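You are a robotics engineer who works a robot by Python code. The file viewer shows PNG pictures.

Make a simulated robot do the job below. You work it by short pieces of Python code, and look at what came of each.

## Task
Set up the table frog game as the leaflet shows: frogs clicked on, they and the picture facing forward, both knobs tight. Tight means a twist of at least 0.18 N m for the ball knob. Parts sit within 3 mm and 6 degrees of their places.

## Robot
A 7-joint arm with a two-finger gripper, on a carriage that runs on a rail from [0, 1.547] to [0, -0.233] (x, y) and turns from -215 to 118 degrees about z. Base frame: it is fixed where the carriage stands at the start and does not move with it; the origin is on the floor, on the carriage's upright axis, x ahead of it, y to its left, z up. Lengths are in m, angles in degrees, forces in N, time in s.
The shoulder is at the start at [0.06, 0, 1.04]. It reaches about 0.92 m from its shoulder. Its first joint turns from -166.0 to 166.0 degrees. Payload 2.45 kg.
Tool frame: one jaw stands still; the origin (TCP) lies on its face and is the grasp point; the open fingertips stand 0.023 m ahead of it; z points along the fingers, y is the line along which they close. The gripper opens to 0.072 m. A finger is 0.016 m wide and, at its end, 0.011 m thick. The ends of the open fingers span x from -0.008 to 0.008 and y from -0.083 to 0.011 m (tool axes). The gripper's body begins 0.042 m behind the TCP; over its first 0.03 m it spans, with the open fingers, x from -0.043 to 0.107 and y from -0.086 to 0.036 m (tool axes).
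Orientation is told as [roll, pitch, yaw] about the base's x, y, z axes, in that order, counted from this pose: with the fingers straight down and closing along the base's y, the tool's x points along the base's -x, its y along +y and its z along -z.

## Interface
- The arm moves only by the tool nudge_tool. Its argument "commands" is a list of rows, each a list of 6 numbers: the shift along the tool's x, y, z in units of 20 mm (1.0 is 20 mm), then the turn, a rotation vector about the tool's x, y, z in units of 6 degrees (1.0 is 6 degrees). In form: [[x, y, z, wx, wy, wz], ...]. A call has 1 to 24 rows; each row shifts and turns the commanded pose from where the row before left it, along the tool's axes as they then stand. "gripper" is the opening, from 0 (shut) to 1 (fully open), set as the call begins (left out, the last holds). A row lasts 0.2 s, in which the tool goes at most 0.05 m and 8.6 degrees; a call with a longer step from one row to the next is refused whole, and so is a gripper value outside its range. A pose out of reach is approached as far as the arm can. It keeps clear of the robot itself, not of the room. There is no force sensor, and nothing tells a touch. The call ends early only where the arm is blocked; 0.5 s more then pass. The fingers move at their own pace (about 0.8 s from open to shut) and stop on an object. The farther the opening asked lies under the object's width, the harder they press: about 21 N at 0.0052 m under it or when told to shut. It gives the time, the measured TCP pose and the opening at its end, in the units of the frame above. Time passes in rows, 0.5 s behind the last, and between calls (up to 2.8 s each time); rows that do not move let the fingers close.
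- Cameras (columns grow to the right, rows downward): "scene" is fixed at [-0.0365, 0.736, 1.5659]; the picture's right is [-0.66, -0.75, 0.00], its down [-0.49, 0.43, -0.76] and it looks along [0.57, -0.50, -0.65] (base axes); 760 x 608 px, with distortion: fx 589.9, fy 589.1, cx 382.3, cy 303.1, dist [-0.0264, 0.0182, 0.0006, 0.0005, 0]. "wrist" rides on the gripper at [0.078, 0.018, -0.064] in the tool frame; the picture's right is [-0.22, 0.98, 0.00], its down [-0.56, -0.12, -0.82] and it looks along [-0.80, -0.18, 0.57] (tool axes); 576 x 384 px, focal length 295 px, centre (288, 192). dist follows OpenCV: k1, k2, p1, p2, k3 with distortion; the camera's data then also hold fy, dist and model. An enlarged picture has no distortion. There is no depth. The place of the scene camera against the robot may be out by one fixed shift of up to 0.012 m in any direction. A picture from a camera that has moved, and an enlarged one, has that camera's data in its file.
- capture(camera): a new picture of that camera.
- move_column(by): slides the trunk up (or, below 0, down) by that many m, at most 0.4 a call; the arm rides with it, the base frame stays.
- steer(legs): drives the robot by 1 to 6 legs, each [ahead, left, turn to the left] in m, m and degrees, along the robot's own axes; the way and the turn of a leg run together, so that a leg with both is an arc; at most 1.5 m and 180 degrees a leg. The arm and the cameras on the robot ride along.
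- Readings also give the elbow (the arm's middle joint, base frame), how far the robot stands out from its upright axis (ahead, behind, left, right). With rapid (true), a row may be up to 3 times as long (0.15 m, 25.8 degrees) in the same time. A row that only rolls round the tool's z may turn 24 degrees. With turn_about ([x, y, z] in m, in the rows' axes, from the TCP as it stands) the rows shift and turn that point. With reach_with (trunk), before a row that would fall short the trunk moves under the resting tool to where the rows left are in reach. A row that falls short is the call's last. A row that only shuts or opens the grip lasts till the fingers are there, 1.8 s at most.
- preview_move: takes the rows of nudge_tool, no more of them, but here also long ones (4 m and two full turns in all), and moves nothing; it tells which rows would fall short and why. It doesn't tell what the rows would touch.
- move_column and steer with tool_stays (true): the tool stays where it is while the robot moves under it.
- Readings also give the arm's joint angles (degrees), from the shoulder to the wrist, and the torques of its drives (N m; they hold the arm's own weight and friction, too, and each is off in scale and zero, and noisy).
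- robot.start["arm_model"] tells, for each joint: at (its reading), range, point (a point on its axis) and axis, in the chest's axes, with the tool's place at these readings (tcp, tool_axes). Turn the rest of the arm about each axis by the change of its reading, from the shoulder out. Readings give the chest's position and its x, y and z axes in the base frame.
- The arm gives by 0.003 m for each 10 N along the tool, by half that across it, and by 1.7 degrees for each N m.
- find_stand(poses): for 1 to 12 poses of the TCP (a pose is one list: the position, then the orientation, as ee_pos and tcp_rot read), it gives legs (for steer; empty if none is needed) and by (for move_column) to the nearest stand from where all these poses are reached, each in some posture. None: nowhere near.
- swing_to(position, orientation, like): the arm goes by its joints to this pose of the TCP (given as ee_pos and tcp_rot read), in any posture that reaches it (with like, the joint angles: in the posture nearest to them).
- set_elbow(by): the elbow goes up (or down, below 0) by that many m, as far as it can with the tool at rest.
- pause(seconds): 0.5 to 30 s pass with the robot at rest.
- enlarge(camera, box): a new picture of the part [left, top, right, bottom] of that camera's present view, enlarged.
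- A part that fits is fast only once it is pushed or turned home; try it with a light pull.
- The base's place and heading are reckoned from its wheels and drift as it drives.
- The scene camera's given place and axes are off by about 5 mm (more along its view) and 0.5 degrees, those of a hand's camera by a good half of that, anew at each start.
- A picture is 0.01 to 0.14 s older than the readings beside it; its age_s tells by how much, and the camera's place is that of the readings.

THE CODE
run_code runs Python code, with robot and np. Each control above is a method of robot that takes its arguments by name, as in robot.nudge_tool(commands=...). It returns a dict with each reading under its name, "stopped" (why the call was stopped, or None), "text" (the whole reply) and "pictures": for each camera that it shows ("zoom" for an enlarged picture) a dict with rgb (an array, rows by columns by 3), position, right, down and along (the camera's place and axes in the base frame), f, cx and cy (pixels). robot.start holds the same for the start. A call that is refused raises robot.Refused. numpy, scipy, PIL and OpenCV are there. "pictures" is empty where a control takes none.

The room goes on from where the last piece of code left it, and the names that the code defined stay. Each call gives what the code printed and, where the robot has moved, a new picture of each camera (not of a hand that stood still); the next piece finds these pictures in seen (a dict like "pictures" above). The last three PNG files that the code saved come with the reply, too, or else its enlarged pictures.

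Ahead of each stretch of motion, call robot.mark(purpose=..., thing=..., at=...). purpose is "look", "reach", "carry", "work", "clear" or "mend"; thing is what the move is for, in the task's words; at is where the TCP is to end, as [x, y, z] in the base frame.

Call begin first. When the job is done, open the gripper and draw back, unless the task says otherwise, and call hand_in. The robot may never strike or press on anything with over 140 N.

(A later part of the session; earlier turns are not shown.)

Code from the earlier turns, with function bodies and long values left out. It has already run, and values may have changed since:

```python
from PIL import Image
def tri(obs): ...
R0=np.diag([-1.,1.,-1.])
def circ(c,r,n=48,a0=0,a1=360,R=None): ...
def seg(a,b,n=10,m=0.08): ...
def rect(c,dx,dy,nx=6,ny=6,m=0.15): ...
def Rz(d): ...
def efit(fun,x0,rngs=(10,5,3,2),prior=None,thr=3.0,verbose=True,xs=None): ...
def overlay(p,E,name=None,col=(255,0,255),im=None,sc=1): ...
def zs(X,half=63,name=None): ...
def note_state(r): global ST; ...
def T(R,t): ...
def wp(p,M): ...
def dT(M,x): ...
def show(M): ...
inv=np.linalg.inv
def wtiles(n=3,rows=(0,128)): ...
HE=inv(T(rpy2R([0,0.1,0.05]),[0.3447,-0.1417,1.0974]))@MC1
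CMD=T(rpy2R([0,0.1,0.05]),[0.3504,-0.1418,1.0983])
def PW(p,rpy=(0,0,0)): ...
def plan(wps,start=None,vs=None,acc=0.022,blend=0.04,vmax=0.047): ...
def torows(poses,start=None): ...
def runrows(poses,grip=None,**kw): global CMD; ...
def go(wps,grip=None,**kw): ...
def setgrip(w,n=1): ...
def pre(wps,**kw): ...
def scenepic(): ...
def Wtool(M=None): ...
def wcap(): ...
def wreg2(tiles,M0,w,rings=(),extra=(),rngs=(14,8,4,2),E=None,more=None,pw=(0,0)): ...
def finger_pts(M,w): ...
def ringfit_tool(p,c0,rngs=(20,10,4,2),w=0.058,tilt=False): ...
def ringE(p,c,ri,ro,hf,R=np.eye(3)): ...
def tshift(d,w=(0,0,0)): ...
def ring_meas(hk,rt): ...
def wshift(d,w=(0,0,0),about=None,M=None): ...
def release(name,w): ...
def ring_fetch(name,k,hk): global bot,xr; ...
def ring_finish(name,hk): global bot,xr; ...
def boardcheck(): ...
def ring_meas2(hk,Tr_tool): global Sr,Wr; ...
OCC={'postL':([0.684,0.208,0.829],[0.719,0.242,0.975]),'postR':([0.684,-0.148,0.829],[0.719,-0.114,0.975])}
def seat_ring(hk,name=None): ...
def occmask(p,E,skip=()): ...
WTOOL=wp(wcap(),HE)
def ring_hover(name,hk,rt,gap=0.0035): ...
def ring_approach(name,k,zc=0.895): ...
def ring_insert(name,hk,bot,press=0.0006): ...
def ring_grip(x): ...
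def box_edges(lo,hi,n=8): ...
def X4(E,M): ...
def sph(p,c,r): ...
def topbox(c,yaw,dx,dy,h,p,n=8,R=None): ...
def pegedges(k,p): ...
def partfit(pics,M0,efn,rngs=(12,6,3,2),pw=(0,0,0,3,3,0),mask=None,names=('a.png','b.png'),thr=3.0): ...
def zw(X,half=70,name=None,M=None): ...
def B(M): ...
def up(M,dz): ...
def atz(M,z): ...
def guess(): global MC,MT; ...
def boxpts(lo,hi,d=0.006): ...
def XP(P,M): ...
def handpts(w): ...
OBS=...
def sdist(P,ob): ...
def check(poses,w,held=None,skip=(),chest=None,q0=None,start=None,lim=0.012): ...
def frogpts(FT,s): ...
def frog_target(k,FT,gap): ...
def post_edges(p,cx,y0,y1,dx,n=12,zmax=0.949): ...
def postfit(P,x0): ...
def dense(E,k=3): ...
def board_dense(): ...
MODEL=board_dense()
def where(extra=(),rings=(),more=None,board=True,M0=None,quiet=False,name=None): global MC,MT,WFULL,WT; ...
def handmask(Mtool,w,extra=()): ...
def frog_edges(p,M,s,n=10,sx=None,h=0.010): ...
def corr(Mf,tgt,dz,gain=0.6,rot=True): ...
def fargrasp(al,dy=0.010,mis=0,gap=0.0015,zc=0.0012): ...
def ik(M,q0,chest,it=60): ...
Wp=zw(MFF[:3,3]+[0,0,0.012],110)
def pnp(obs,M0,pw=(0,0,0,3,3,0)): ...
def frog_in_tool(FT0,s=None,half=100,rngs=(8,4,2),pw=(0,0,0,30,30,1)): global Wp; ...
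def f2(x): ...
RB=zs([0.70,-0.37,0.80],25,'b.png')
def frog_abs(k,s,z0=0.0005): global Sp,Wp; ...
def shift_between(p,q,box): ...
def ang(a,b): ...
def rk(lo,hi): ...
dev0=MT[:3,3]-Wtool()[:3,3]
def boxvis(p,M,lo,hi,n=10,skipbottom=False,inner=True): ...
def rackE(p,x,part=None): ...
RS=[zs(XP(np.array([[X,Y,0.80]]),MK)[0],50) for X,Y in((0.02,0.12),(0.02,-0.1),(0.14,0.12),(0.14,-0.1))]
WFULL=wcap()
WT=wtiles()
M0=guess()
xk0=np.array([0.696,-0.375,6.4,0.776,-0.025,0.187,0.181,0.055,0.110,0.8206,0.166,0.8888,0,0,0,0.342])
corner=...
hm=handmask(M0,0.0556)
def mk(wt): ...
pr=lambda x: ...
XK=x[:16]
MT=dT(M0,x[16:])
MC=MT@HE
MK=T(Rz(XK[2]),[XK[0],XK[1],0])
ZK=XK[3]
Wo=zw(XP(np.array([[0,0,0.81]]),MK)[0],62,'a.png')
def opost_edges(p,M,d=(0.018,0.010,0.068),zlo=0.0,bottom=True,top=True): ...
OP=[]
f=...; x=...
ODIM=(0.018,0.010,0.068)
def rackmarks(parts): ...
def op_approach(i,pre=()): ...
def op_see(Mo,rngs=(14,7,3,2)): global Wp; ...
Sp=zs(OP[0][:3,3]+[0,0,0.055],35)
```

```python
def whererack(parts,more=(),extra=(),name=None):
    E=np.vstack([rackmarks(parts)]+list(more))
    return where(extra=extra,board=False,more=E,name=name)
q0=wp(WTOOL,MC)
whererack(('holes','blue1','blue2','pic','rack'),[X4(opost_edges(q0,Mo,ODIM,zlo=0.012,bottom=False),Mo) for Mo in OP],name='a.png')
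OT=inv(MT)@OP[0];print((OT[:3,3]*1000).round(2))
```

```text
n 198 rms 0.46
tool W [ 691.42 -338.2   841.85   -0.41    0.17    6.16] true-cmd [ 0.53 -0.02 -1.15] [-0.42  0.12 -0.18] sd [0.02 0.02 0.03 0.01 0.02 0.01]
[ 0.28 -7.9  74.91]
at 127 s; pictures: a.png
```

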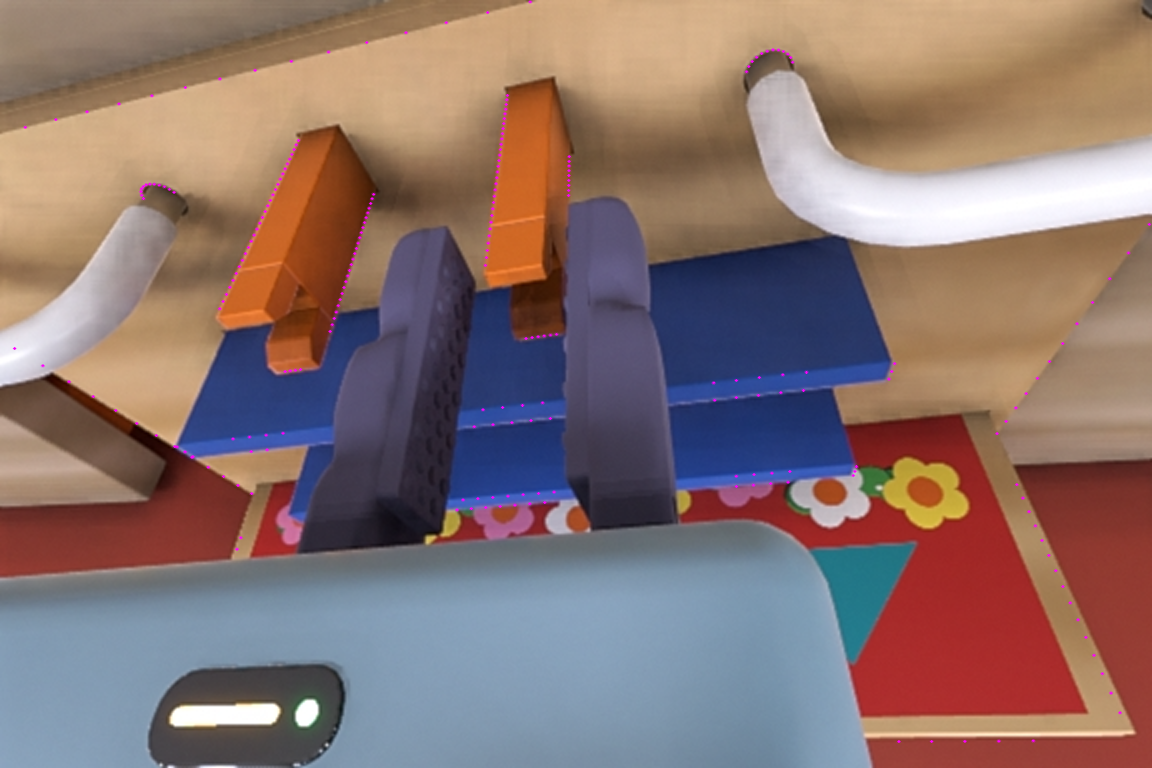

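```python
def op_grip(OT):
    go([tshift([0.6*OT[0,3],OT[1,3]+0.0054,OT[2,3]-0.064])],vs=[0.005])
    setgrip(0.003)
    assert 0.0075<ST['grip_width']<0.011
RECT={'L':np.array([0.544,0.083,0.829]),'R':np.array([0.544,0.011,0.829])}
def op_carry(i,k):
    global OT
    OBS.pop('o%d'%(i+1))
    OT=T(R0,[0,-0.0048,0.064]);G=B(T(np.eye(3),RECT[k]+[0,0,0.005])@inv(OT))
    ps=plan([up(CMD,0.014),atz(CMD,0.935),atz(G,0.935),up(G,0.008),G],blend=[0.002,0.045,0.02,0.002],vs=[0.006,None,None,None,0.008])
    d=check(ps,0.01,XP(boxpts([-.009,-.005,0],[.009,.005,.068]),OT),skip=(('held','rack'),),lim=0.02);assert d>0.003
    robot.mark(purpose='carry',thing='spinner post',at=list(up(G,-0.019)[:3,3]))
    runrows(ps)
OBOX=[([-.011,-.012,-.006],[.011,.002,.066])]
def op_meas(k,rngs=(14,7,3,2),zlo=0.0,bottom=True,M0=None):
    global Wp,Sp,OT
    where(OBOX,M0=M0)
    Mo=MT@OT;Wp=zw(Mo[:3,3]+[0,0,0.018],55);Sp=zs(Mo[:3,3]+[0,0,0.022],25)
    M=partfit([Wp,Sp],Mo,lambda p,M:opost_edges(p,M,ODIM,zlo=zlo,bottom=bottom,top=False),rngs=rngs,pw=(100,100,100 if bottom else 3000,1,1,1),mask=handmask(MT,ST['grip_width']))
    OT=inv(MT)@M;print('post - hole',((M[:3,3]-RECT[k])*1000).round(2),'in tool',(OT[:3,3]*1000).round(2));return M
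op_grip(OT);op_carry(0,'R');Mo=op_meas('R')
```

```text
t 127.4 p [0.6965, -0.3393, 0.8328] rpy [-0.3, 0.0, 6.1] w 0.0216 q [15.8, 62.3, 12.0, 69.3, -30.0, 58.1, -22.3] stop None
  rows 3 read-cmd mm [0.7 1.4 0.7] deg [-0.3  -0.03 -0.25] tq [-0.51, -24.27, 1.56, -6.68, 0.06, -0.09, -0.13]
t 128.2 p [0.6964, -0.3393, 0.833] rpy [-0.3, 0.0, 6.1] w 0.0096 q [15.8, 62.3, 12.0, 69.3, -29.9, 58.1, -22.3] stop None
  rows 1 read-cmd mm [0.6 1.4 0.9] deg [-0.3  -0.03 -0.25] tq [-0.78, -23.98, 1.61, -6.41, 0.04, 0.01, -0.11]
16 rows; ik err 0.0000 q end [-21.  45.   9.  96. -22.  47.  23.] min q4 70 min|q6| 47 q7 range -27.0 23.0
  close: [(('held', 'board'), np.float64(5.0), 15), (('held', 'ringmC'), np.float64(7.0), 15), (('held', 'table'), np.float64(9.8), 0), (('held', 'frogR'), np.float64(18.2), 10)]
t 132.0 p [0.5503, 0.018, 0.8994] rpy [-0.1, -0.1, 0.1] w 0.0096 q [-19.7, 44.7, 10.7, 95.7, -24.1, 47.3, 23.9] stop None
  rows 16 read-cmd mm [1.5 2.2 1.4] deg [-0.1 -0.1  0.1] tq [-0.81, -20.51, 1.34, -5.64, 0.04, 0.27, -0.16]
n 372 rms 0.34
tool W [544.03  16.76 897.81  -0.08   0.06   0.18] true-cmd [ 0.03  0.96 -0.19] [-0.08  0.06  0.18] sd [0.01 0.01 0.01 0.01 0.01 0.01]
n 99 rms 0.42
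part [543.65  11.74 833.23] [-0.44 -0.45  1.39] moved [-0.32 -0.14 -0.59 -0.36 -0.52  1.2 ] sd [0.03 0.02 0.04 0.04 0.06 0.08]
post - hole [-0.35  0.74  4.23] in tool [ 0.32 -4.94 64.59]
at 132 s; pictures: scene, wrist, a.png, b.png
```

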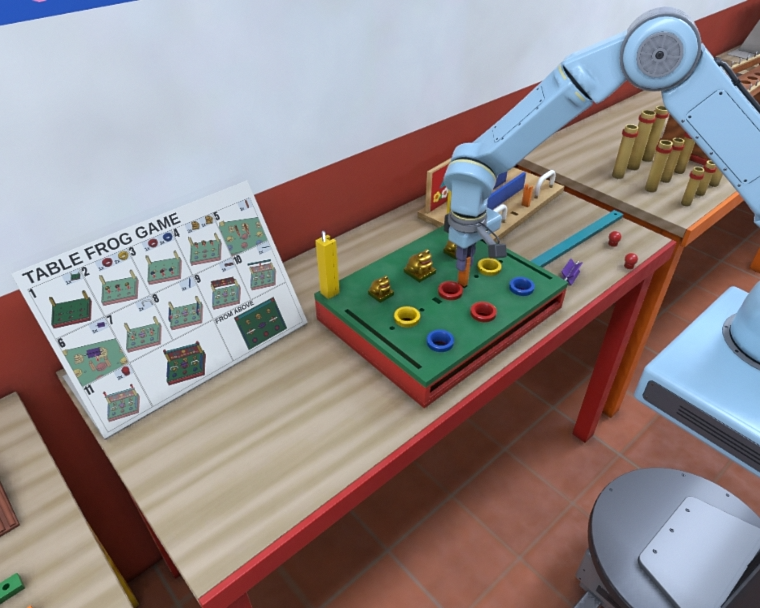

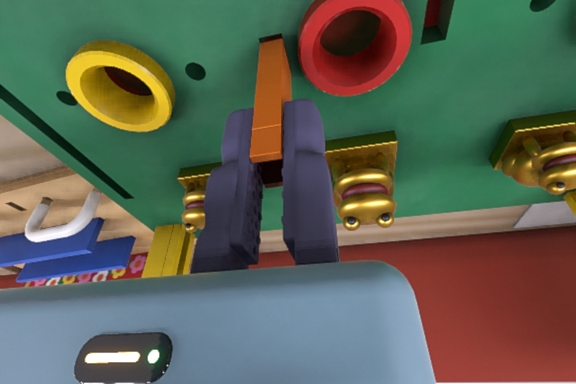

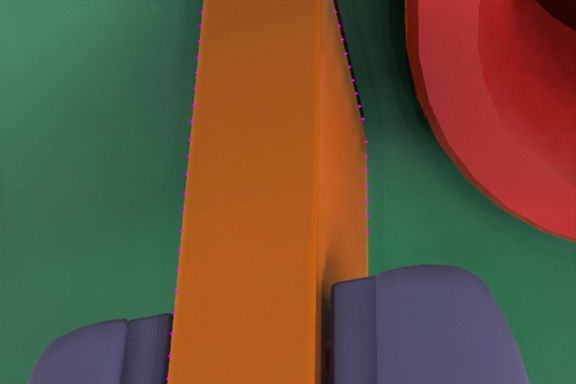

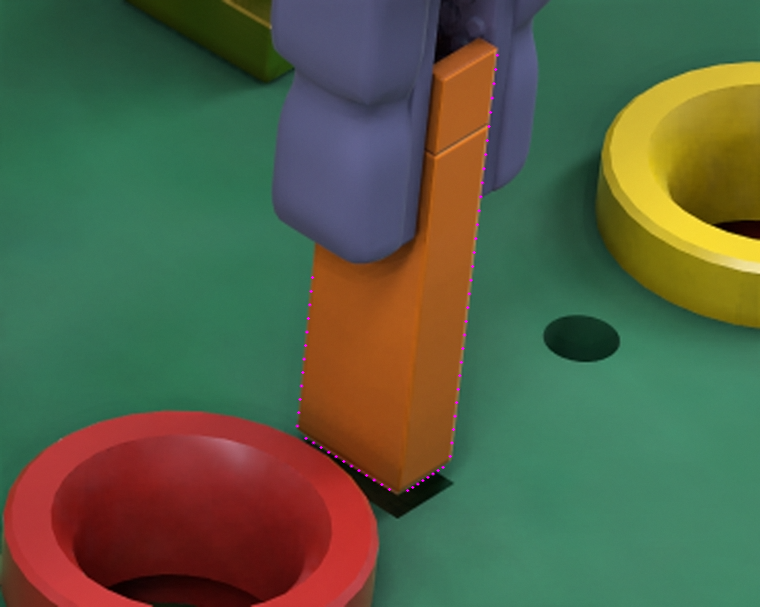

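```python
def opost_edges(p,M,d=(0.018,0.010,0.068),zlo=0.0,bottom=True,top=True,r=0.0002):
    dx,dy,L=d;c=XP(p['position'][None],inv(M))[0];hx,hy=dx/2,dy/2;E=[]
    vis={(0,1):c[0]>hx,(0,-1):c[0]<-hx,(1,1):c[1]>hy,(1,-1):c[1]<-hy}
    for sx in(1,-1):
        for sy in(1,-1):
            if vis[0,sx]!=vis[1,sy]: E.append(seg([sx*(hx-r),sy*(hy-r),zlo+0.001],[sx*(hx-r),sy*(hy-r),L-0.002],30,0))
    if bottom:
        for s in(1,-1):
            if vis[0,s]: E.append(seg([s*(hx-r),-hy,r],[s*(hx-r),hy,r],12,0.15))
            if vis[1,s]: E.append(seg([-hx,s*(hy-r),r],[hx,s*(hy-r),r],12,0.1))
    if top:
        s=-1 if c[0]>0 else 1;E.append(seg([s*hx,-hy,L],[s*hx,hy,L],6,0.2))
    return np.vstack(E)
def op_meas(k,rngs=(10,5,3,2),zlo=0.0,bottom=True,M0=None):
    global Wp,Sp,OT
    where(OBOX,M0=M0)
    Mo=MT@OT;Wp=zw(Mo[:3,3]+[-0.004,0,0.014],66);Sp=zs(Mo[:3,3]+[0,0,0.022],25)
    M=partfit([Wp,Sp],Mo,lambda p,M:opost_edges(p,M,ODIM,zlo=zlo,bottom=bottom,top=False),rngs=rngs,pw=(100,100,100 if bottom else 3000,1,1,10),mask=handmask(MT,ST['grip_width']))
    overlay(Wp,MODEL['r'+k],'a.png',col=(255,255,0),im=np.array(Image.open('a.png')))
    OT=inv(MT)@M;print('post - hole',((M[:3,3]-RECT[k])*1000).round(2),'in tool',(OT[:3,3]*1000).round(2));return M
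OT[:3,:3]=R0;Mo=op_meas('R')
G=corr(Mo,T(np.eye(3),RECT['R']),-0.002,gain=0.7,rot=False)
robot.mark(purpose='work',thing='spinner post',at=list(up(G,-0.012)[:3,3]))
go([up(G,0.004),G],vs=[0.0015,0.002],blend=0.001)
Mo=op_meas('R',zlo=0.003,bottom=False)
```

```text
n 370 rms 0.34
tool W [544.04  16.76 897.81  -0.08   0.06   0.18] true-cmd [ 0.04  0.96 -0.19] [-0.08  0.06  0.18] sd [0.01 0.01 0.01 0.01 0.01 0.01]
n 96 rms 0.47
part [543.79  11.91 832.69] [ 0.39 -0.27  0.21] moved [ 0.13  0.17 -0.54  0.47 -0.33  0.03] sd [0.02 0.02 0.03 0.06 0.08 0.04]
post - hole [-0.21  0.91  3.69] in tool [ 0.19 -4.77 65.13]
t 133.1 p [0.5518, 0.0165, 0.8943] rpy [-0.1, -0.1, 0.1] w 0.0096 q [-19.7, 45.3, 10.5, 95.7, -24.0, 46.7, 24.1] stop None
  rows 4 read-cmd mm [2.8 1.3 2. ] deg [-0.1 -0.1  0.1] tq [-0.84, -19.92, 1.01, -5.53, 0.09, 0.0, -0.05]
n 358 rms 0.34
tool W [544.95  16.19 892.69  -0.07   0.06   0.21] true-cmd [0.72 1.01 0.43] [-0.07  0.06  0.21] sd [0.01 0.01 0.01 0.   0.01 0.01]
n 50 rms 0.15
part [544.31  11.   827.57] [-0.23 -0.01  0.24] moved [-0.4  -0.34 -0.   -0.62  0.26 -0.  ] sd [0.04 0.03 0.1  0.05 0.06 0.03]
post - hole [ 0.31  0.   -1.43] in tool [ 0.59 -5.11 65.13]
at 133 s; pictures: scene, wrist, b.png, a.png
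```

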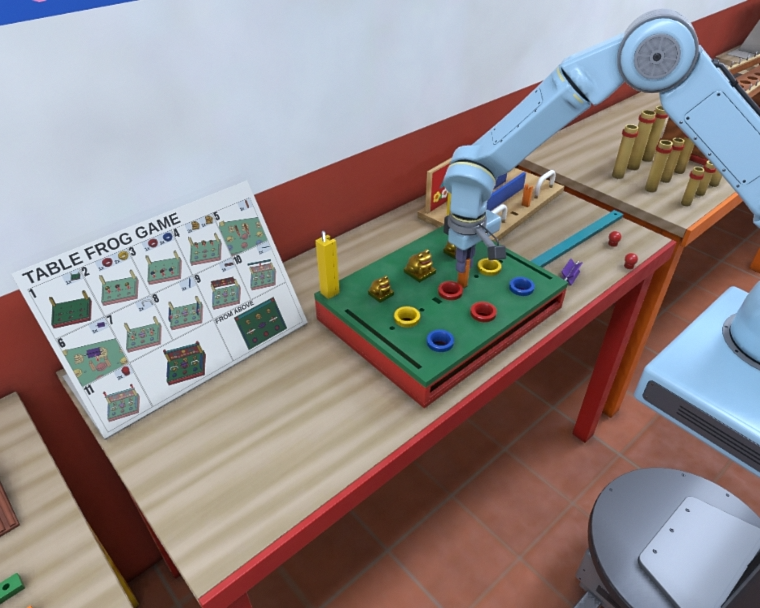

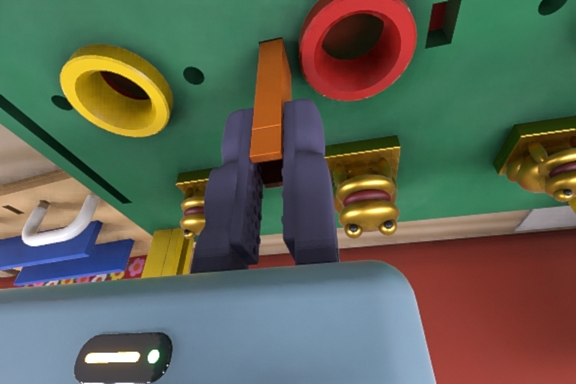

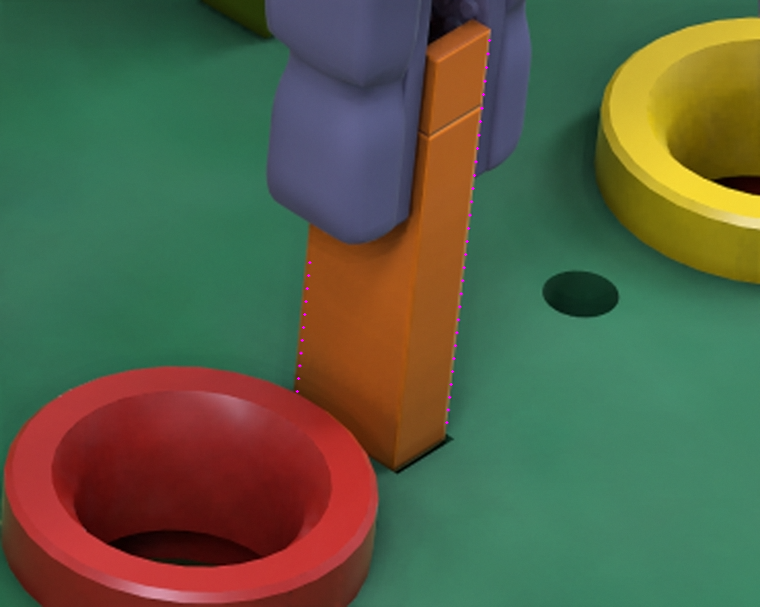

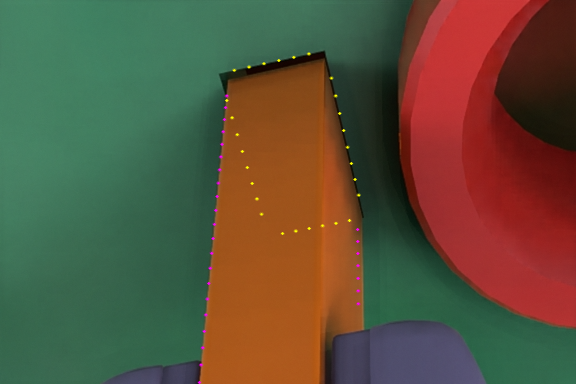

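```python
go([wshift([-0.0005,-0.0001,-0.0008]),wshift([-0.0005,-0.0001,-0.004])],vs=[0.001,0.002],blend=0.0005)
Mo=op_meas('R',zlo=0.007,bottom=False)
if (MT[:3,3]-Wtool()[:3,3])[2]<0.0013:
    go([wshift([0,0,-(Mo[2,3]-0.815)-0.002])],vs=[0.004])
    Mo=op_meas('R',zlo=0.016,bottom=False)
```

```text
t 134.2 p [0.5494, 0.0165, 0.8889] rpy [-0.1, -0.1, 0.1] w 0.0096 q [-19.9, 45.6, 10.4, 96.0, -23.9, 45.9, 24.5] stop None
  rows 3 read-cmd mm [0.9 1.4 0.6] deg [-0.1 -0.1  0.1] tq [-0.98, -20.12, 1.23, -5.64, 0.08, 0.23, -0.11]
n 358 rms 0.35
tool W [543.97  16.29 888.07  -0.09   0.04   0.2 ] true-cmd [ 0.24  1.2  -0.19] [-0.09  0.04  0.2 ] sd [0.01 0.01 0.01 0.   0.01 0.01]
n 51 rms 0.17
part [543.16  11.16 822.95] [-0.27 -0.09  0.24] moved [-0.19  0.09  0.   -0.02 -0.06  0.01] sd [0.04 0.03 0.1  0.05 0.06 0.03]
post - hole [-0.84  0.16 -6.05] in tool [ 0.79 -5.02 65.13]
t 134.9 p [0.5508, 0.0163, 0.8811] rpy [-0.1, -0.1, 0.1] w 0.0096 q [-20.0, 46.4, 10.2, 96.0, -23.8, 44.9, 24.9] stop None
  rows 3 read-cmd mm [2.3 1.2 2.8] deg [-0.1 -0.1  0.1] tq [-1.21, -17.3, 0.77, -4.62, 0.1, -0.08, -0.05]
n 361 rms 0.34
tool W [544.11  16.32 880.46  -0.06   0.01   0.21] true-cmd [0.39 1.24 2.15] [-0.06  0.01  0.21] sd [0.01 0.01 0.01 0.   0.01 0.01]
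n 49 rms 0.17
part [543.45  11.16 815.34] [-0.23 -0.07  0.25] moved [ 0.11 -0.07  0.    0.01  0.05  0.01] sd [0.05 0.04 0.1  0.06 0.07 0.03]
post - hole [ -0.55   0.16 -13.66] in tool [ 0.67 -5.09 65.13]
at 135 s; pictures: scene, wrist, b.png, a.png
```

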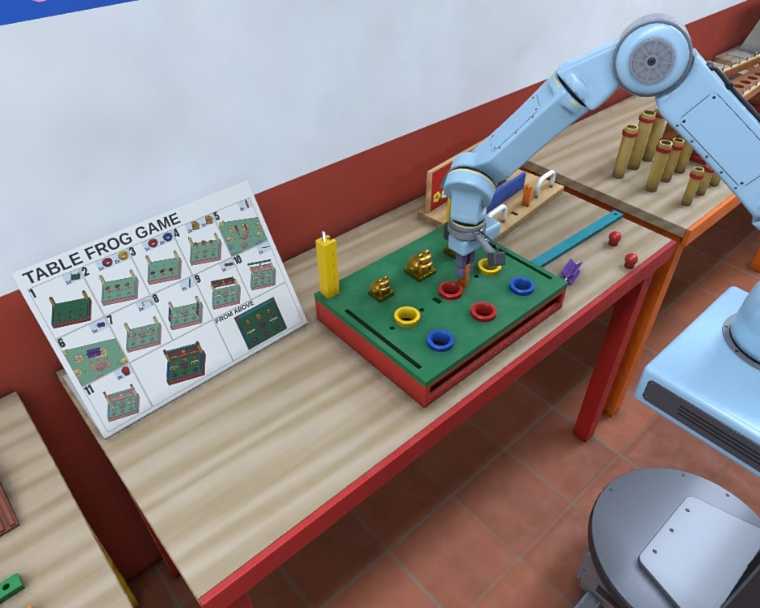

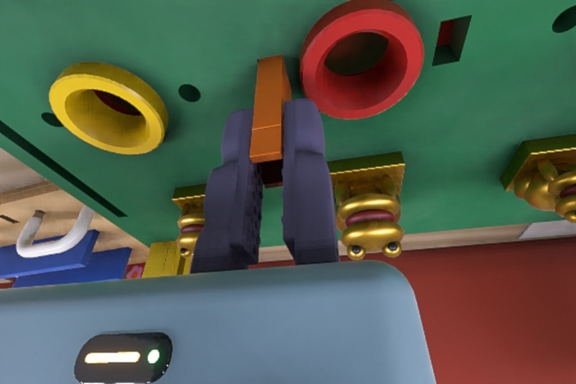

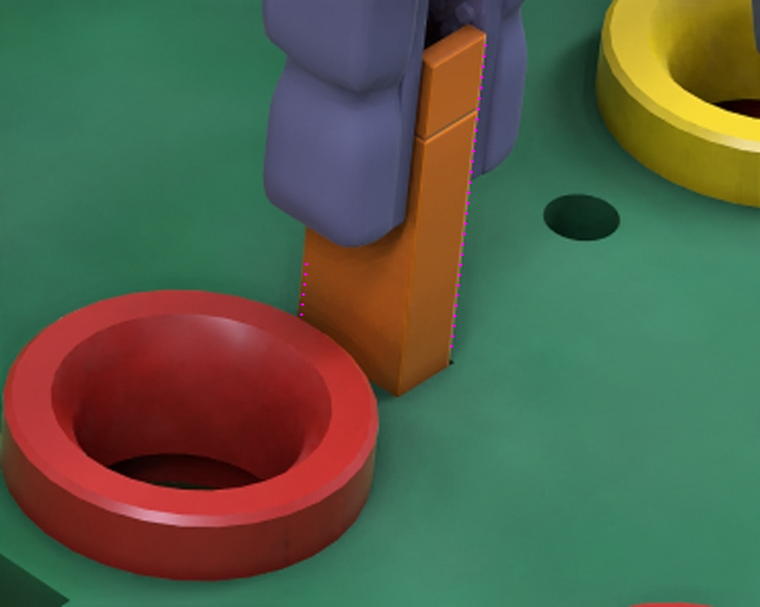

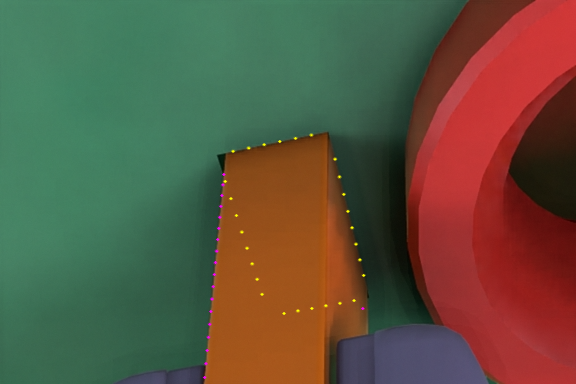

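```python
release('spinner post',0.022)
MODEL.pop('rR');OBS['oR']=(np.eye(4),RECT['R']+[-.009,-.005,0],RECT['R']+[.009,.005,.054]);OCC['oR']=(RECT['R']+[-.01,-.006,0],RECT['R']+[.01,.006,.055])
Mo=T(Rz(XK[2]),OP[1][:3,3]);G=B(Mo@T(R0,[0,0.005+0.0035,0.064+0.012]))
ps=plan([wshift([0,0.003,0.003]),wshift([0,0.003,0.05]),atz(G,0.915),up(G,0.025),G],blend=[0.002,0.015,0.03,0.005],vs=[None]*4+[0.02])
d=check(ps[1:],0.022,start=ps[0],lim=0.02);assert d>0.002
robot.mark(purpose='reach',thing='spinner post',at=list(up(G,-0.012)[:3,3]))
runrows(ps)
guess();q0=wp(WTOOL,MC)
whererack(('holes','blue1','blue2','pic','rack'),[X4(opost_edges(q0,OP[1],ODIM,zlo=0.012,bottom=False),OP[1])],name='c.png')
OT=inv(MT)@OP[1];print((OT[:3,3]*1000).round(2))
assert abs(OT[0,3])<0.003 and abs(OT[1,3]+0.0085)<0.003 and abs(OT[2,3]-0.076)<0.003
op_grip(OT)
OBS.pop('o2');OT=T(R0,[0.0003,-0.0049,0.0645]);G=B(T(np.eye(3),RECT['L']+[0,-0.0007,0.004])@inv(OT))
ps=plan([up(CMD,0.014),atz(CMD,0.94),PW([0.56,-0.06,0.968]),atz(G,0.968),up(G,0.008),G],blend=[0.002,0.045,0.05,0.02,0.002],vs=[0.006,None,None,None,None,0.008])
d=check(ps,0.01,XP(boxpts([-.009,-.005,0],[.009,.005,.068]),OT),skip=(('held','rack'),),lim=0.02);assert d>0.003
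robot.mark(purpose='carry',thing='spinner post',at=list(up(G,-0.018)[:3,3]))
runrows(ps)
Mo=op_meas('L')
```

```text
t 136.0 p [0.5498, 0.0161, 0.8784] rpy [-0.1, -0.1, 0.1] w 0.0215 q [-20.0, 46.6, 10.1, 96.1, -23.8, 44.5, 25.0] stop None
  rows 1 read-cmd mm [1.3 1.  0.1] deg [-0.1 -0.1  0.1] tq [-0.91, -20.56, 1.12, -5.23, 0.1, 0.09, -0.06]
15 rows; ik err 0.0000 q end [ 19.  63.  10.  64. -28.  62. -30.] min q4 64 min|q6| 48 q7 range -33.0 23.0
  close: [(('fix', 'oR'), np.float64(2.1), 0), (('fix', 'o2'), np.float64(4.2), 13), (('mov', 'o2'), np.float64(7.8), 14), (('mov', 'oR'), np.float64(9.9), 0), (('mov', 'hoop2'), np.float64(16.6), 14)]
t 139.6 p [0.7011, -0.3895, 0.8456] rpy [0.0, 0.1, 6.4] w 0.0215 q [19.6, 63.2, 11.9, 64.4, -30.3, 62.8, -29.5] stop None
  rows 16 read-cmd mm [-0.1  0.   2.6] deg [-0.01  0.1   0.05] tq [-0.21, -23.99, 1.4, -6.91, 0.04, -0.12, -0.11]
n 168 rms 0.49
tool W [ 695.69 -389.75  845.29   -0.15   -0.06    6.43] true-cmd [-0.69 -0.23  2.29] [-0.14 -0.07  0.09] sd [0.03 0.02 0.04 0.01 0.02 0.02]
[-0.62 -8.14 78.31]
t 140.8 p [0.7022, -0.3921, 0.8308] rpy [0.0, 0.1, 6.4] w 0.0215 q [19.7, 64.8, 11.8, 63.6, -30.2, 61.7, -29.3] stop None
  rows 4 read-cmd mm [0.3 0.1 2.1] deg [-0.01  0.1   0.05] tq [-0.98, -24.43, 1.45, -6.97, 0.0, 0.06, -0.12]
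t 141.6 p [0.7022, -0.392, 0.8308] rpy [0.0, 0.1, 6.4] w 0.0095 q [19.7, 64.8, 11.8, 63.6, -30.2, 61.7, -29.3] stop None
  rows 1 read-cmd mm [0.3 0.2 2.1] deg [-0.01  0.1   0.05] tq [-0.82, -24.5, 1.51, -6.6, 0.04, 0.0, -0.11]
20 rows; ik err 0.0000 q end [-27.  49.   9.  87. -24.  52.  27.] min q4 64 min|q6| 52 q7 range -33.0 27.0
  close: [(('held', 'board'), np.float64(4.0), 19), (('held', 'table'), np.float64(5.9), 0), (('held', 'ringmC'), np.float64(6.3), 19)]
t 146.1 p [0.5488, 0.0875, 0.8982] rpy [-0.1, 0.1, 0.1] w 0.0095 q [-25.6, 48.6, 11.8, 87.2, -26.5, 53.1, 28.2] stop None
  rows 20 read-cmd mm [-0.3  0.3  0.7] deg [-0.1  0.1  0.1] tq [-0.9, -21.73, 1.35, -5.87, 0.13, 0.03, -0.05]
n 352 rms 0.35
tool W [543.56  86.23 896.94  -0.04   0.21   0.21] true-cmd [-0.74 -0.97 -0.56] [-0.04  0.21  0.21] sd [0.01 0.01 0.01 0.   0.01 0.  ]
n 69 rms 0.31
part [543.31  81.01 831.47] [-0.09  0.32  0.22] moved [ 0.26 -0.27 -0.97 -0.05  0.11  0.01] sd [0.03 0.01 0.06 0.03 0.05 0.03]
post - hole [-0.69 -1.99  2.47] in tool [ 0.04 -5.17 65.47]
at 146 s; pictures: scene, wrist, c.png, b.png, a.png
```

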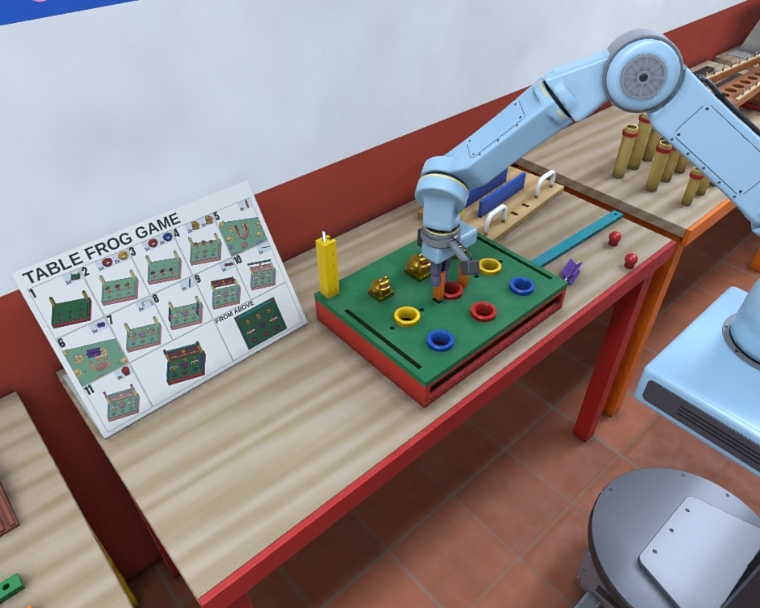

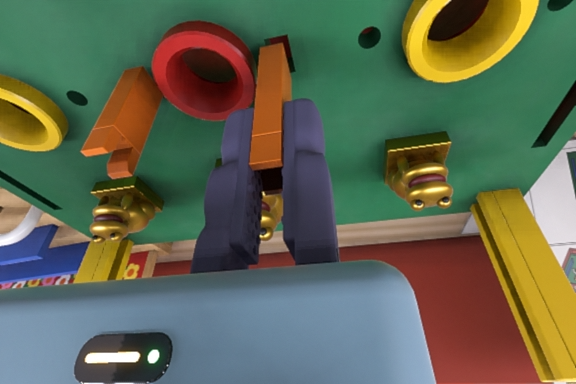

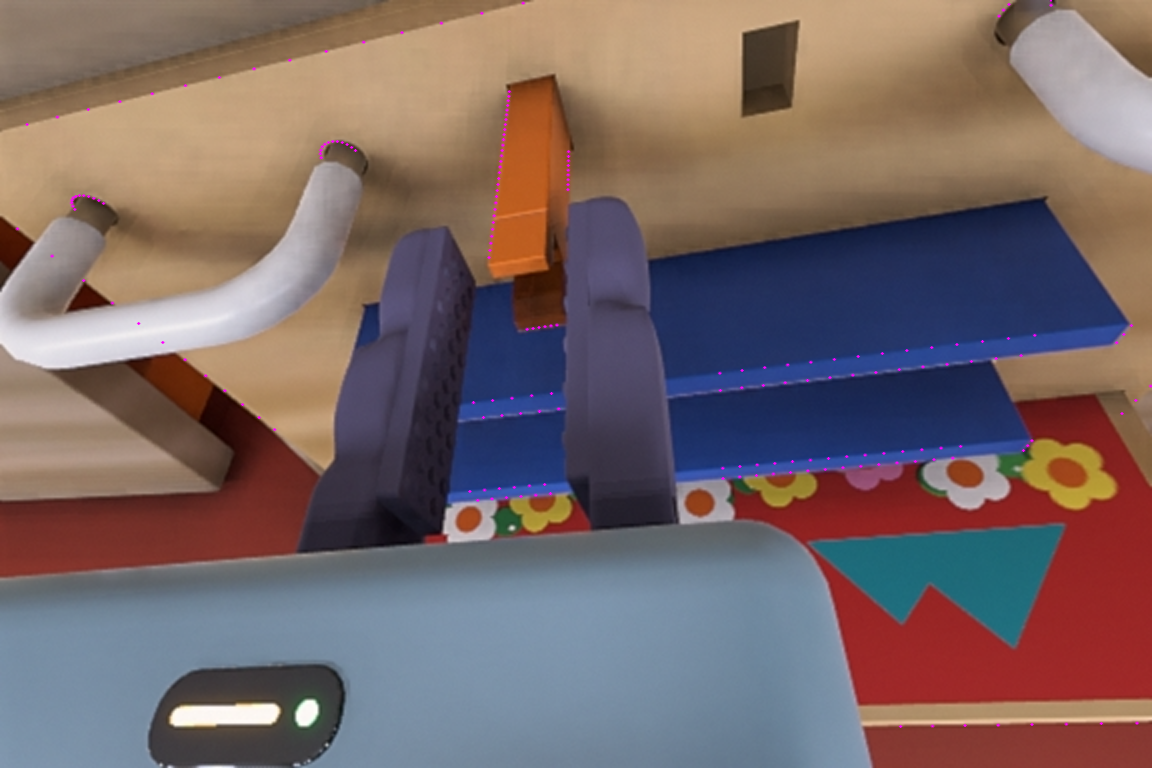

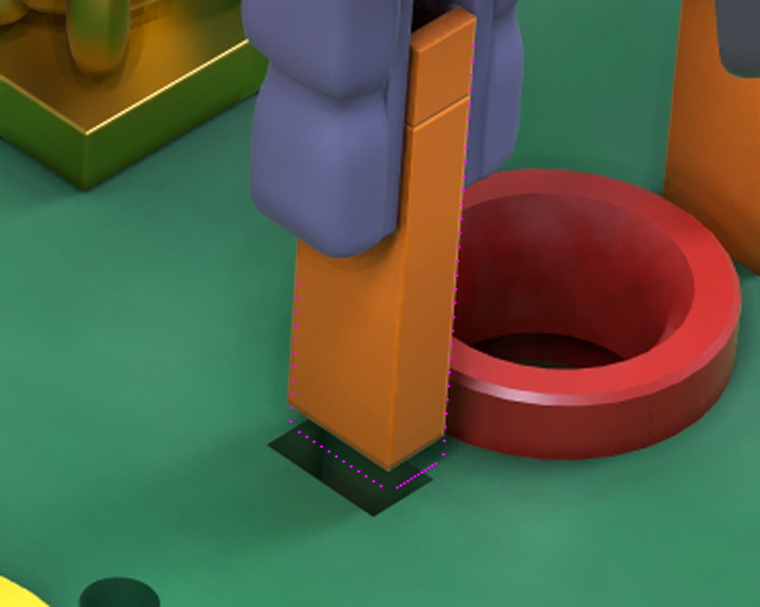

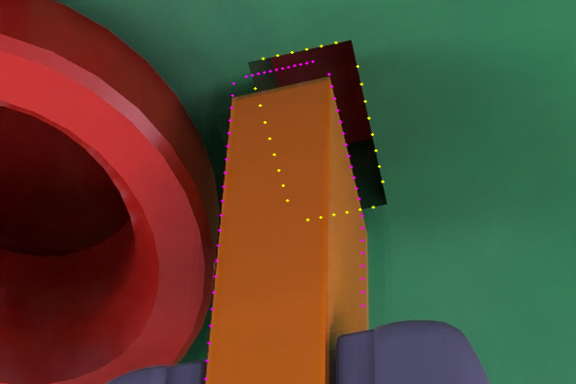

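```python
OT[2,3]=0.0625;OT[:3,:3]=R0;Mo=op_meas('L')
```

```text
n 353 rms 0.35
tool W [543.56  86.23 896.94  -0.04   0.21   0.21] true-cmd [-0.74 -0.97 -0.56] [-0.04  0.2   0.21] sd [0.01 0.01 0.01 0.   0.01 0.  ]
n 91 rms 0.40
part [542.74  81.64 835.95] [0.79 1.05 0.24] moved [-0.58  0.63  1.5   0.83  0.85  0.03] sd [0.03 0.02 0.05 0.05 0.06 0.04]
post - hole [-1.26 -1.36  6.95] in tool [ 0.62 -4.54 61.  ]
at 146 s; pictures: b.png, a.png
```

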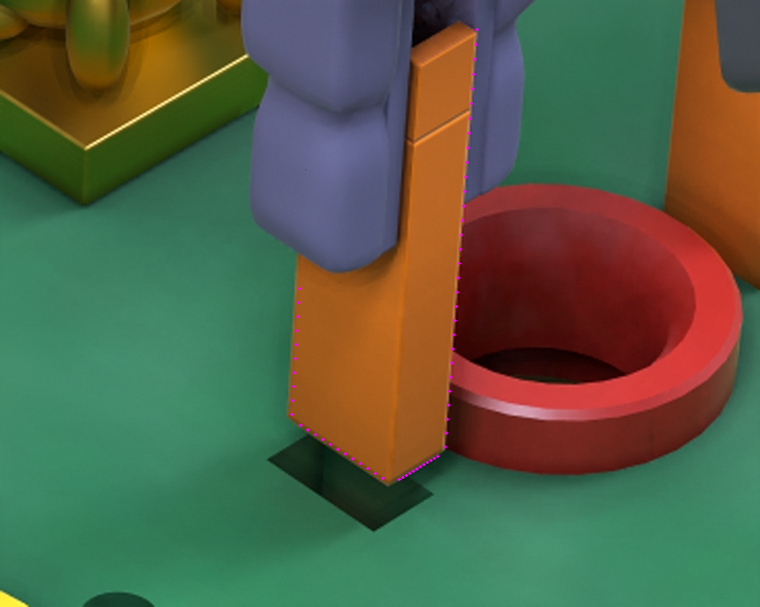

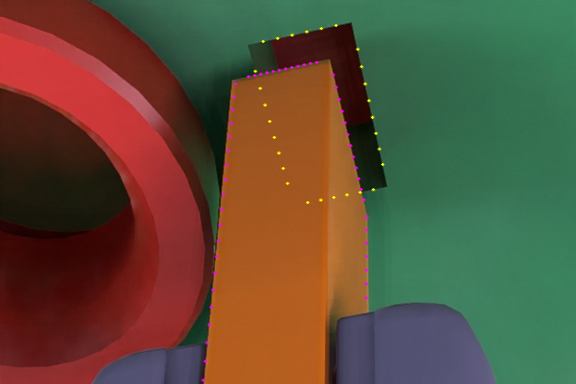

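```python
for a,b in[((388,484),(329,59)),((445,450),(232,81)),((290,417),(367,217))]:
    X,e=tri([(Sp,a),(Wp,b)]);print(((X-RECT['L'])*1000).round(2),e)
for a,b in[((374,530),(352,23)),((433,494),(248,45)),((267,460),(386,186))]:
    X,e=tri([(Sp,a),(Wp,b)]);print('hole',((X-RECT['L'])*1000).round(2),e)
hm=handmask(MT,ST['grip_width']);M0=MT@T(R0,OT[:3,3])
ms=[hm(p,None,X4(opost_edges(p,M0,ODIM,top=False),M0)) for p in(Wp,Sp)]
def f(x): return [(p,X4(opost_edges(p,M0,(x[6],x[7],0.068),top=False,r=0.0001),dT(M0,x))[m]) for p,m in zip((Wp,Sp),ms)]
x=efit(f,[0,0,0,0,0,0,0.018,0.010],rngs=(8,4,2),prior=lambda x:x[3:6]*[20,3,20]);print(x*[1e3,1e3,1e3,1,1,1,1e3,1e3]);print((dT(M0,x)[:3,3]-RECT['L'])*1000)
overlay(Wp,f(x)[0][1],'a.png');overlay(Sp,f(x)[1][1],'b.png')
```

```text
[-9.62  3.35  6.88] [0.0002, 0.0002]
[-9.71 -6.67  7.  ] [0.0001, 0.0001]
[7.95 3.39 7.16] [0.0, 0.0]
hole [-9.67  5.6   0.72] [0.0001, 0.0001]
hole [-9.46 -5.4   0.26] [0.0001, 0.0001]
hole [9.44 5.36 0.06] [0.0001, 0.0001]
n 114 rms 0.34
[ 0.6575 -0.3315 -0.5917 -0.0085  0.1845  0.0003 18.2593 10.2455]
[-0.6061 -1.6873  6.3584]
at 146 s; pictures: a.png, b.png
```

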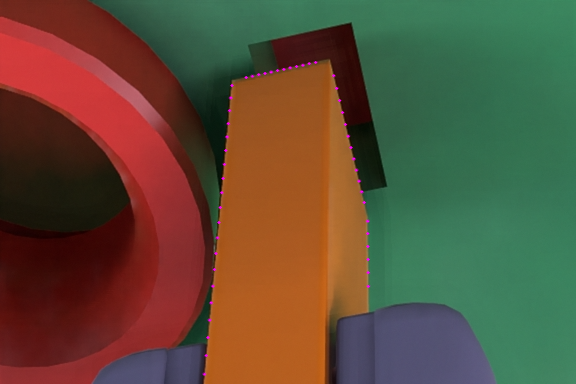

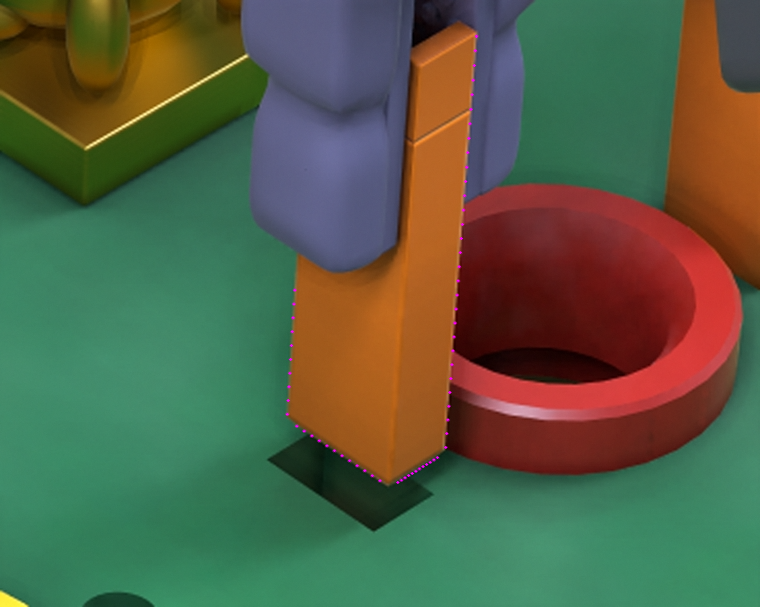

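```python
ODIM=(0.0184,0.0104,0.068)
Mo=dT(M0,x);Mo[:3,3]=RECT['L']+[-0.0007,-0.0017,0.0065];OT=inv(MT)@Mo
def op_meas(k,rngs=(8,4,2),zlo=0.0,bottom=True,M0=None):
    global Wp,Sp,OT
    where(OBOX,M0=M0)
    Mo=MT@OT;Wp=zw(Mo[:3,3]+[-0.004,0,0.014],66);Sp=zs(Mo[:3,3]+[0,0,0.022],25)
    M=partfit([Wp,Sp],Mo,lambda p,M:opost_edges(p,M,ODIM,zlo=zlo,bottom=bottom,top=False),rngs=rngs,pw=(1000,1000,1000 if bottom else 3000,20,5,20),mask=handmask(MT,ST['grip_width']))
    overlay(Wp,MODEL['r'+k],'a.png',col=(255,255,0),im=np.array(Image.open('a.png')))
    print('post - hole',((M[:3,3]-RECT[k])*1000).round(2),'by rigid hold',((Mo[:3,3]-RECT[k])*1000).round(2));return Mo
G=corr(Mo,T(np.eye(3),RECT['L']),0.0012,gain=0.7,rot=False)
robot.mark(purpose='work',thing='spinner post',at=list(up(G,-0.015)[:3,3]))
go([G],vs=[0.002])
Mo=op_meas('L')
```

```text
t 147.2 p [0.5486, 0.0894, 0.8914] rpy [-0.1, 0.0, 0.2] w 0.0095 q [-25.9, 49.3, 11.7, 86.9, -26.5, 52.7, 28.6] stop None
  rows 4 read-cmd mm [-1.   0.8 -0.6] deg [-0.1 -0.   0.2] tq [-0.36, -21.89, 1.45, -5.76, 0.14, 0.05, -0.08]
n 354 rms 0.37
tool W [544.05  88.58 891.55  -0.03   0.17   0.21] true-cmd [-0.73 -0.03 -0.48] [-0.03  0.17  0.21] sd [0.01 0.01 0.01 0.   0.01 0.  ]
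n 114 rms 0.32
part [543.9   83.67 829.85] [-0.03  0.27  0.22] moved [ 0.08  0.02 -0.26  0.01 -0.08  0.01] sd [0.01 0.01 0.02 0.01 0.02 0.02]
post - hole [-0.1   0.67  0.85] by rigid hold [-0.18  0.66  1.11]
at 147 s; pictures: scene, wrist, b.png, a.png
```

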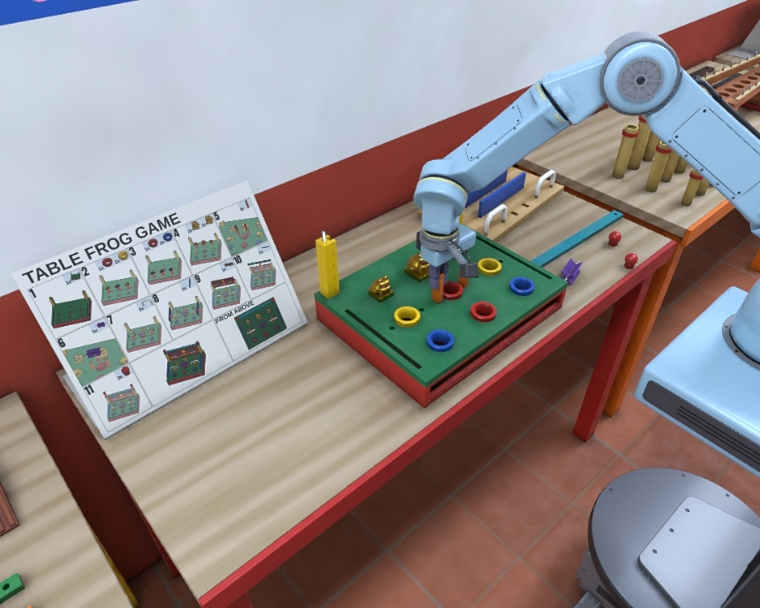

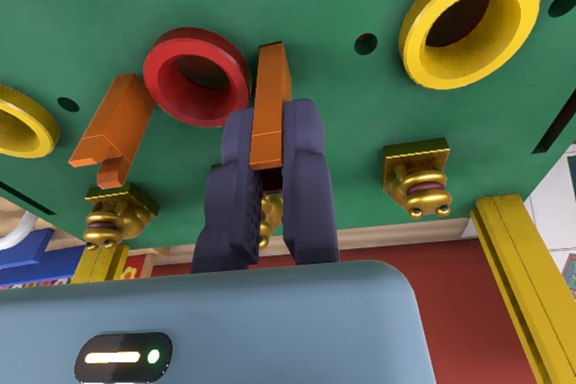

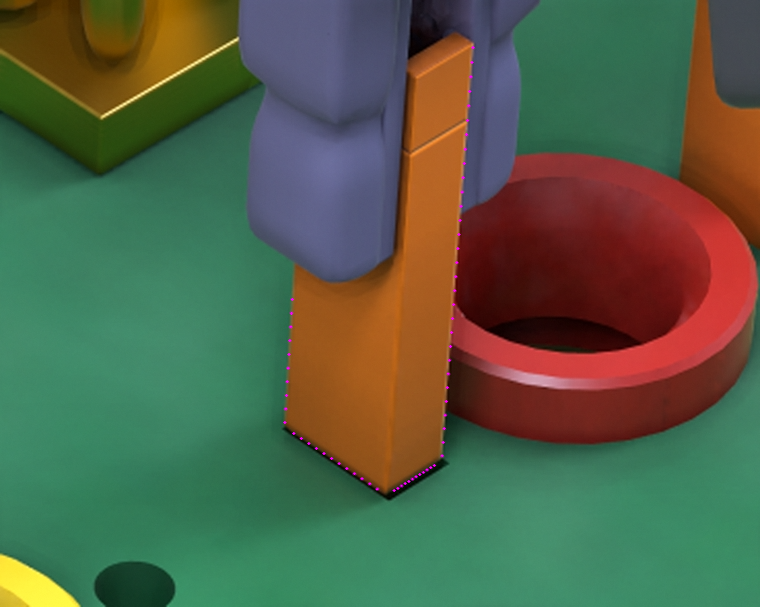

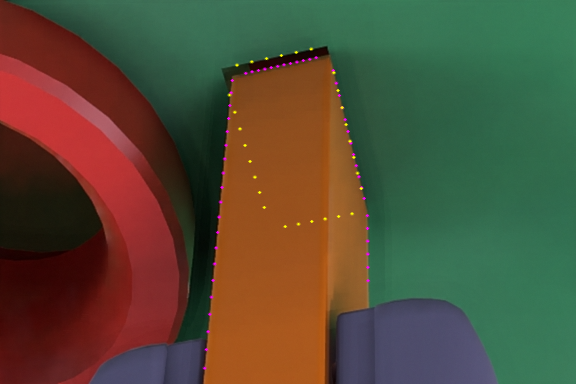

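```python
go([wshift([0,-0.0004,-0.0003]),wshift([0,-0.0004,-0.004])],vs=[0.0006,0.002],blend=0.0003)
Mo=op_meas('L',zlo=0.005,bottom=False)
if Mo[2,3]<0.829-0.0018:
    go([wshift([0,0,-(Mo[2,3]-0.815)-0.002])],vs=[0.004])
    Mo=op_meas('L',zlo=0.016,bottom=False)
```

```text
t 148.2 p [0.5495, 0.0884, 0.8891] rpy [-0.1, 0.0, 0.1] w 0.0095 q [-25.9, 49.6, 11.6, 86.9, -26.4, 52.2, 28.7] stop None
  rows 3 read-cmd mm [-0.1  0.2  1.1] deg [-0.1 -0.   0.1] tq [-0.8, -21.34, 1.39, -5.83, 0.1, 0.08, -0.08]
n 333 rms 0.35
tool W [544.28  88.33 887.55  -0.03   0.15   0.2 ] true-cmd [-0.5   0.12 -0.48] [-0.03  0.15  0.2 ] sd [0.01 0.01 0.01 0.   0.01 0.  ]
n 61 rms 0.23
part [543.96  83.48 826.11] [-0.04  0.28  0.2 ] moved [-0.11  0.07  0.   -0.   -0.06  0.01] sd [0.02 0.01 0.1  0.01 0.03 0.01]
post - hole [-0.04  0.48 -2.89] by rigid hold [ 0.07  0.41 -2.89]
t 149.4 p [0.5499, 0.0873, 0.8786] rpy [-0.1, 0.0, 0.1] w 0.0095 q [-26.0, 50.6, 11.4, 87.0, -26.3, 51.0, 29.2] stop None
  rows 4 read-cmd mm [ 0.3 -0.9  3.7] deg [-0.1 -0.   0.1] tq [-1.13, -17.52, 0.79, -4.02, 0.06, -0.24, -0.05]
n 316 rms 0.38
tool W [544.57  87.78 877.67  -0.04   0.14   0.16] true-cmd [-0.21 -0.43  2.74] [-0.04  0.14  0.16] sd [0.01 0.01 0.01 0.   0.01 0.01]
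n 50 rms 0.20
part [544.23  82.95 816.23] [-0.05  0.23  0.16] moved [-0.15  0.1   0.    0.   -0.09  0.  ] sd [0.03 0.02 0.1  0.01 0.03 0.01]
post - hole [  0.23  -0.05 -12.77] by rigid hold [  0.38  -0.15 -12.77]
at 149 s; pictures: scene, wrist, b.png, a.png
```

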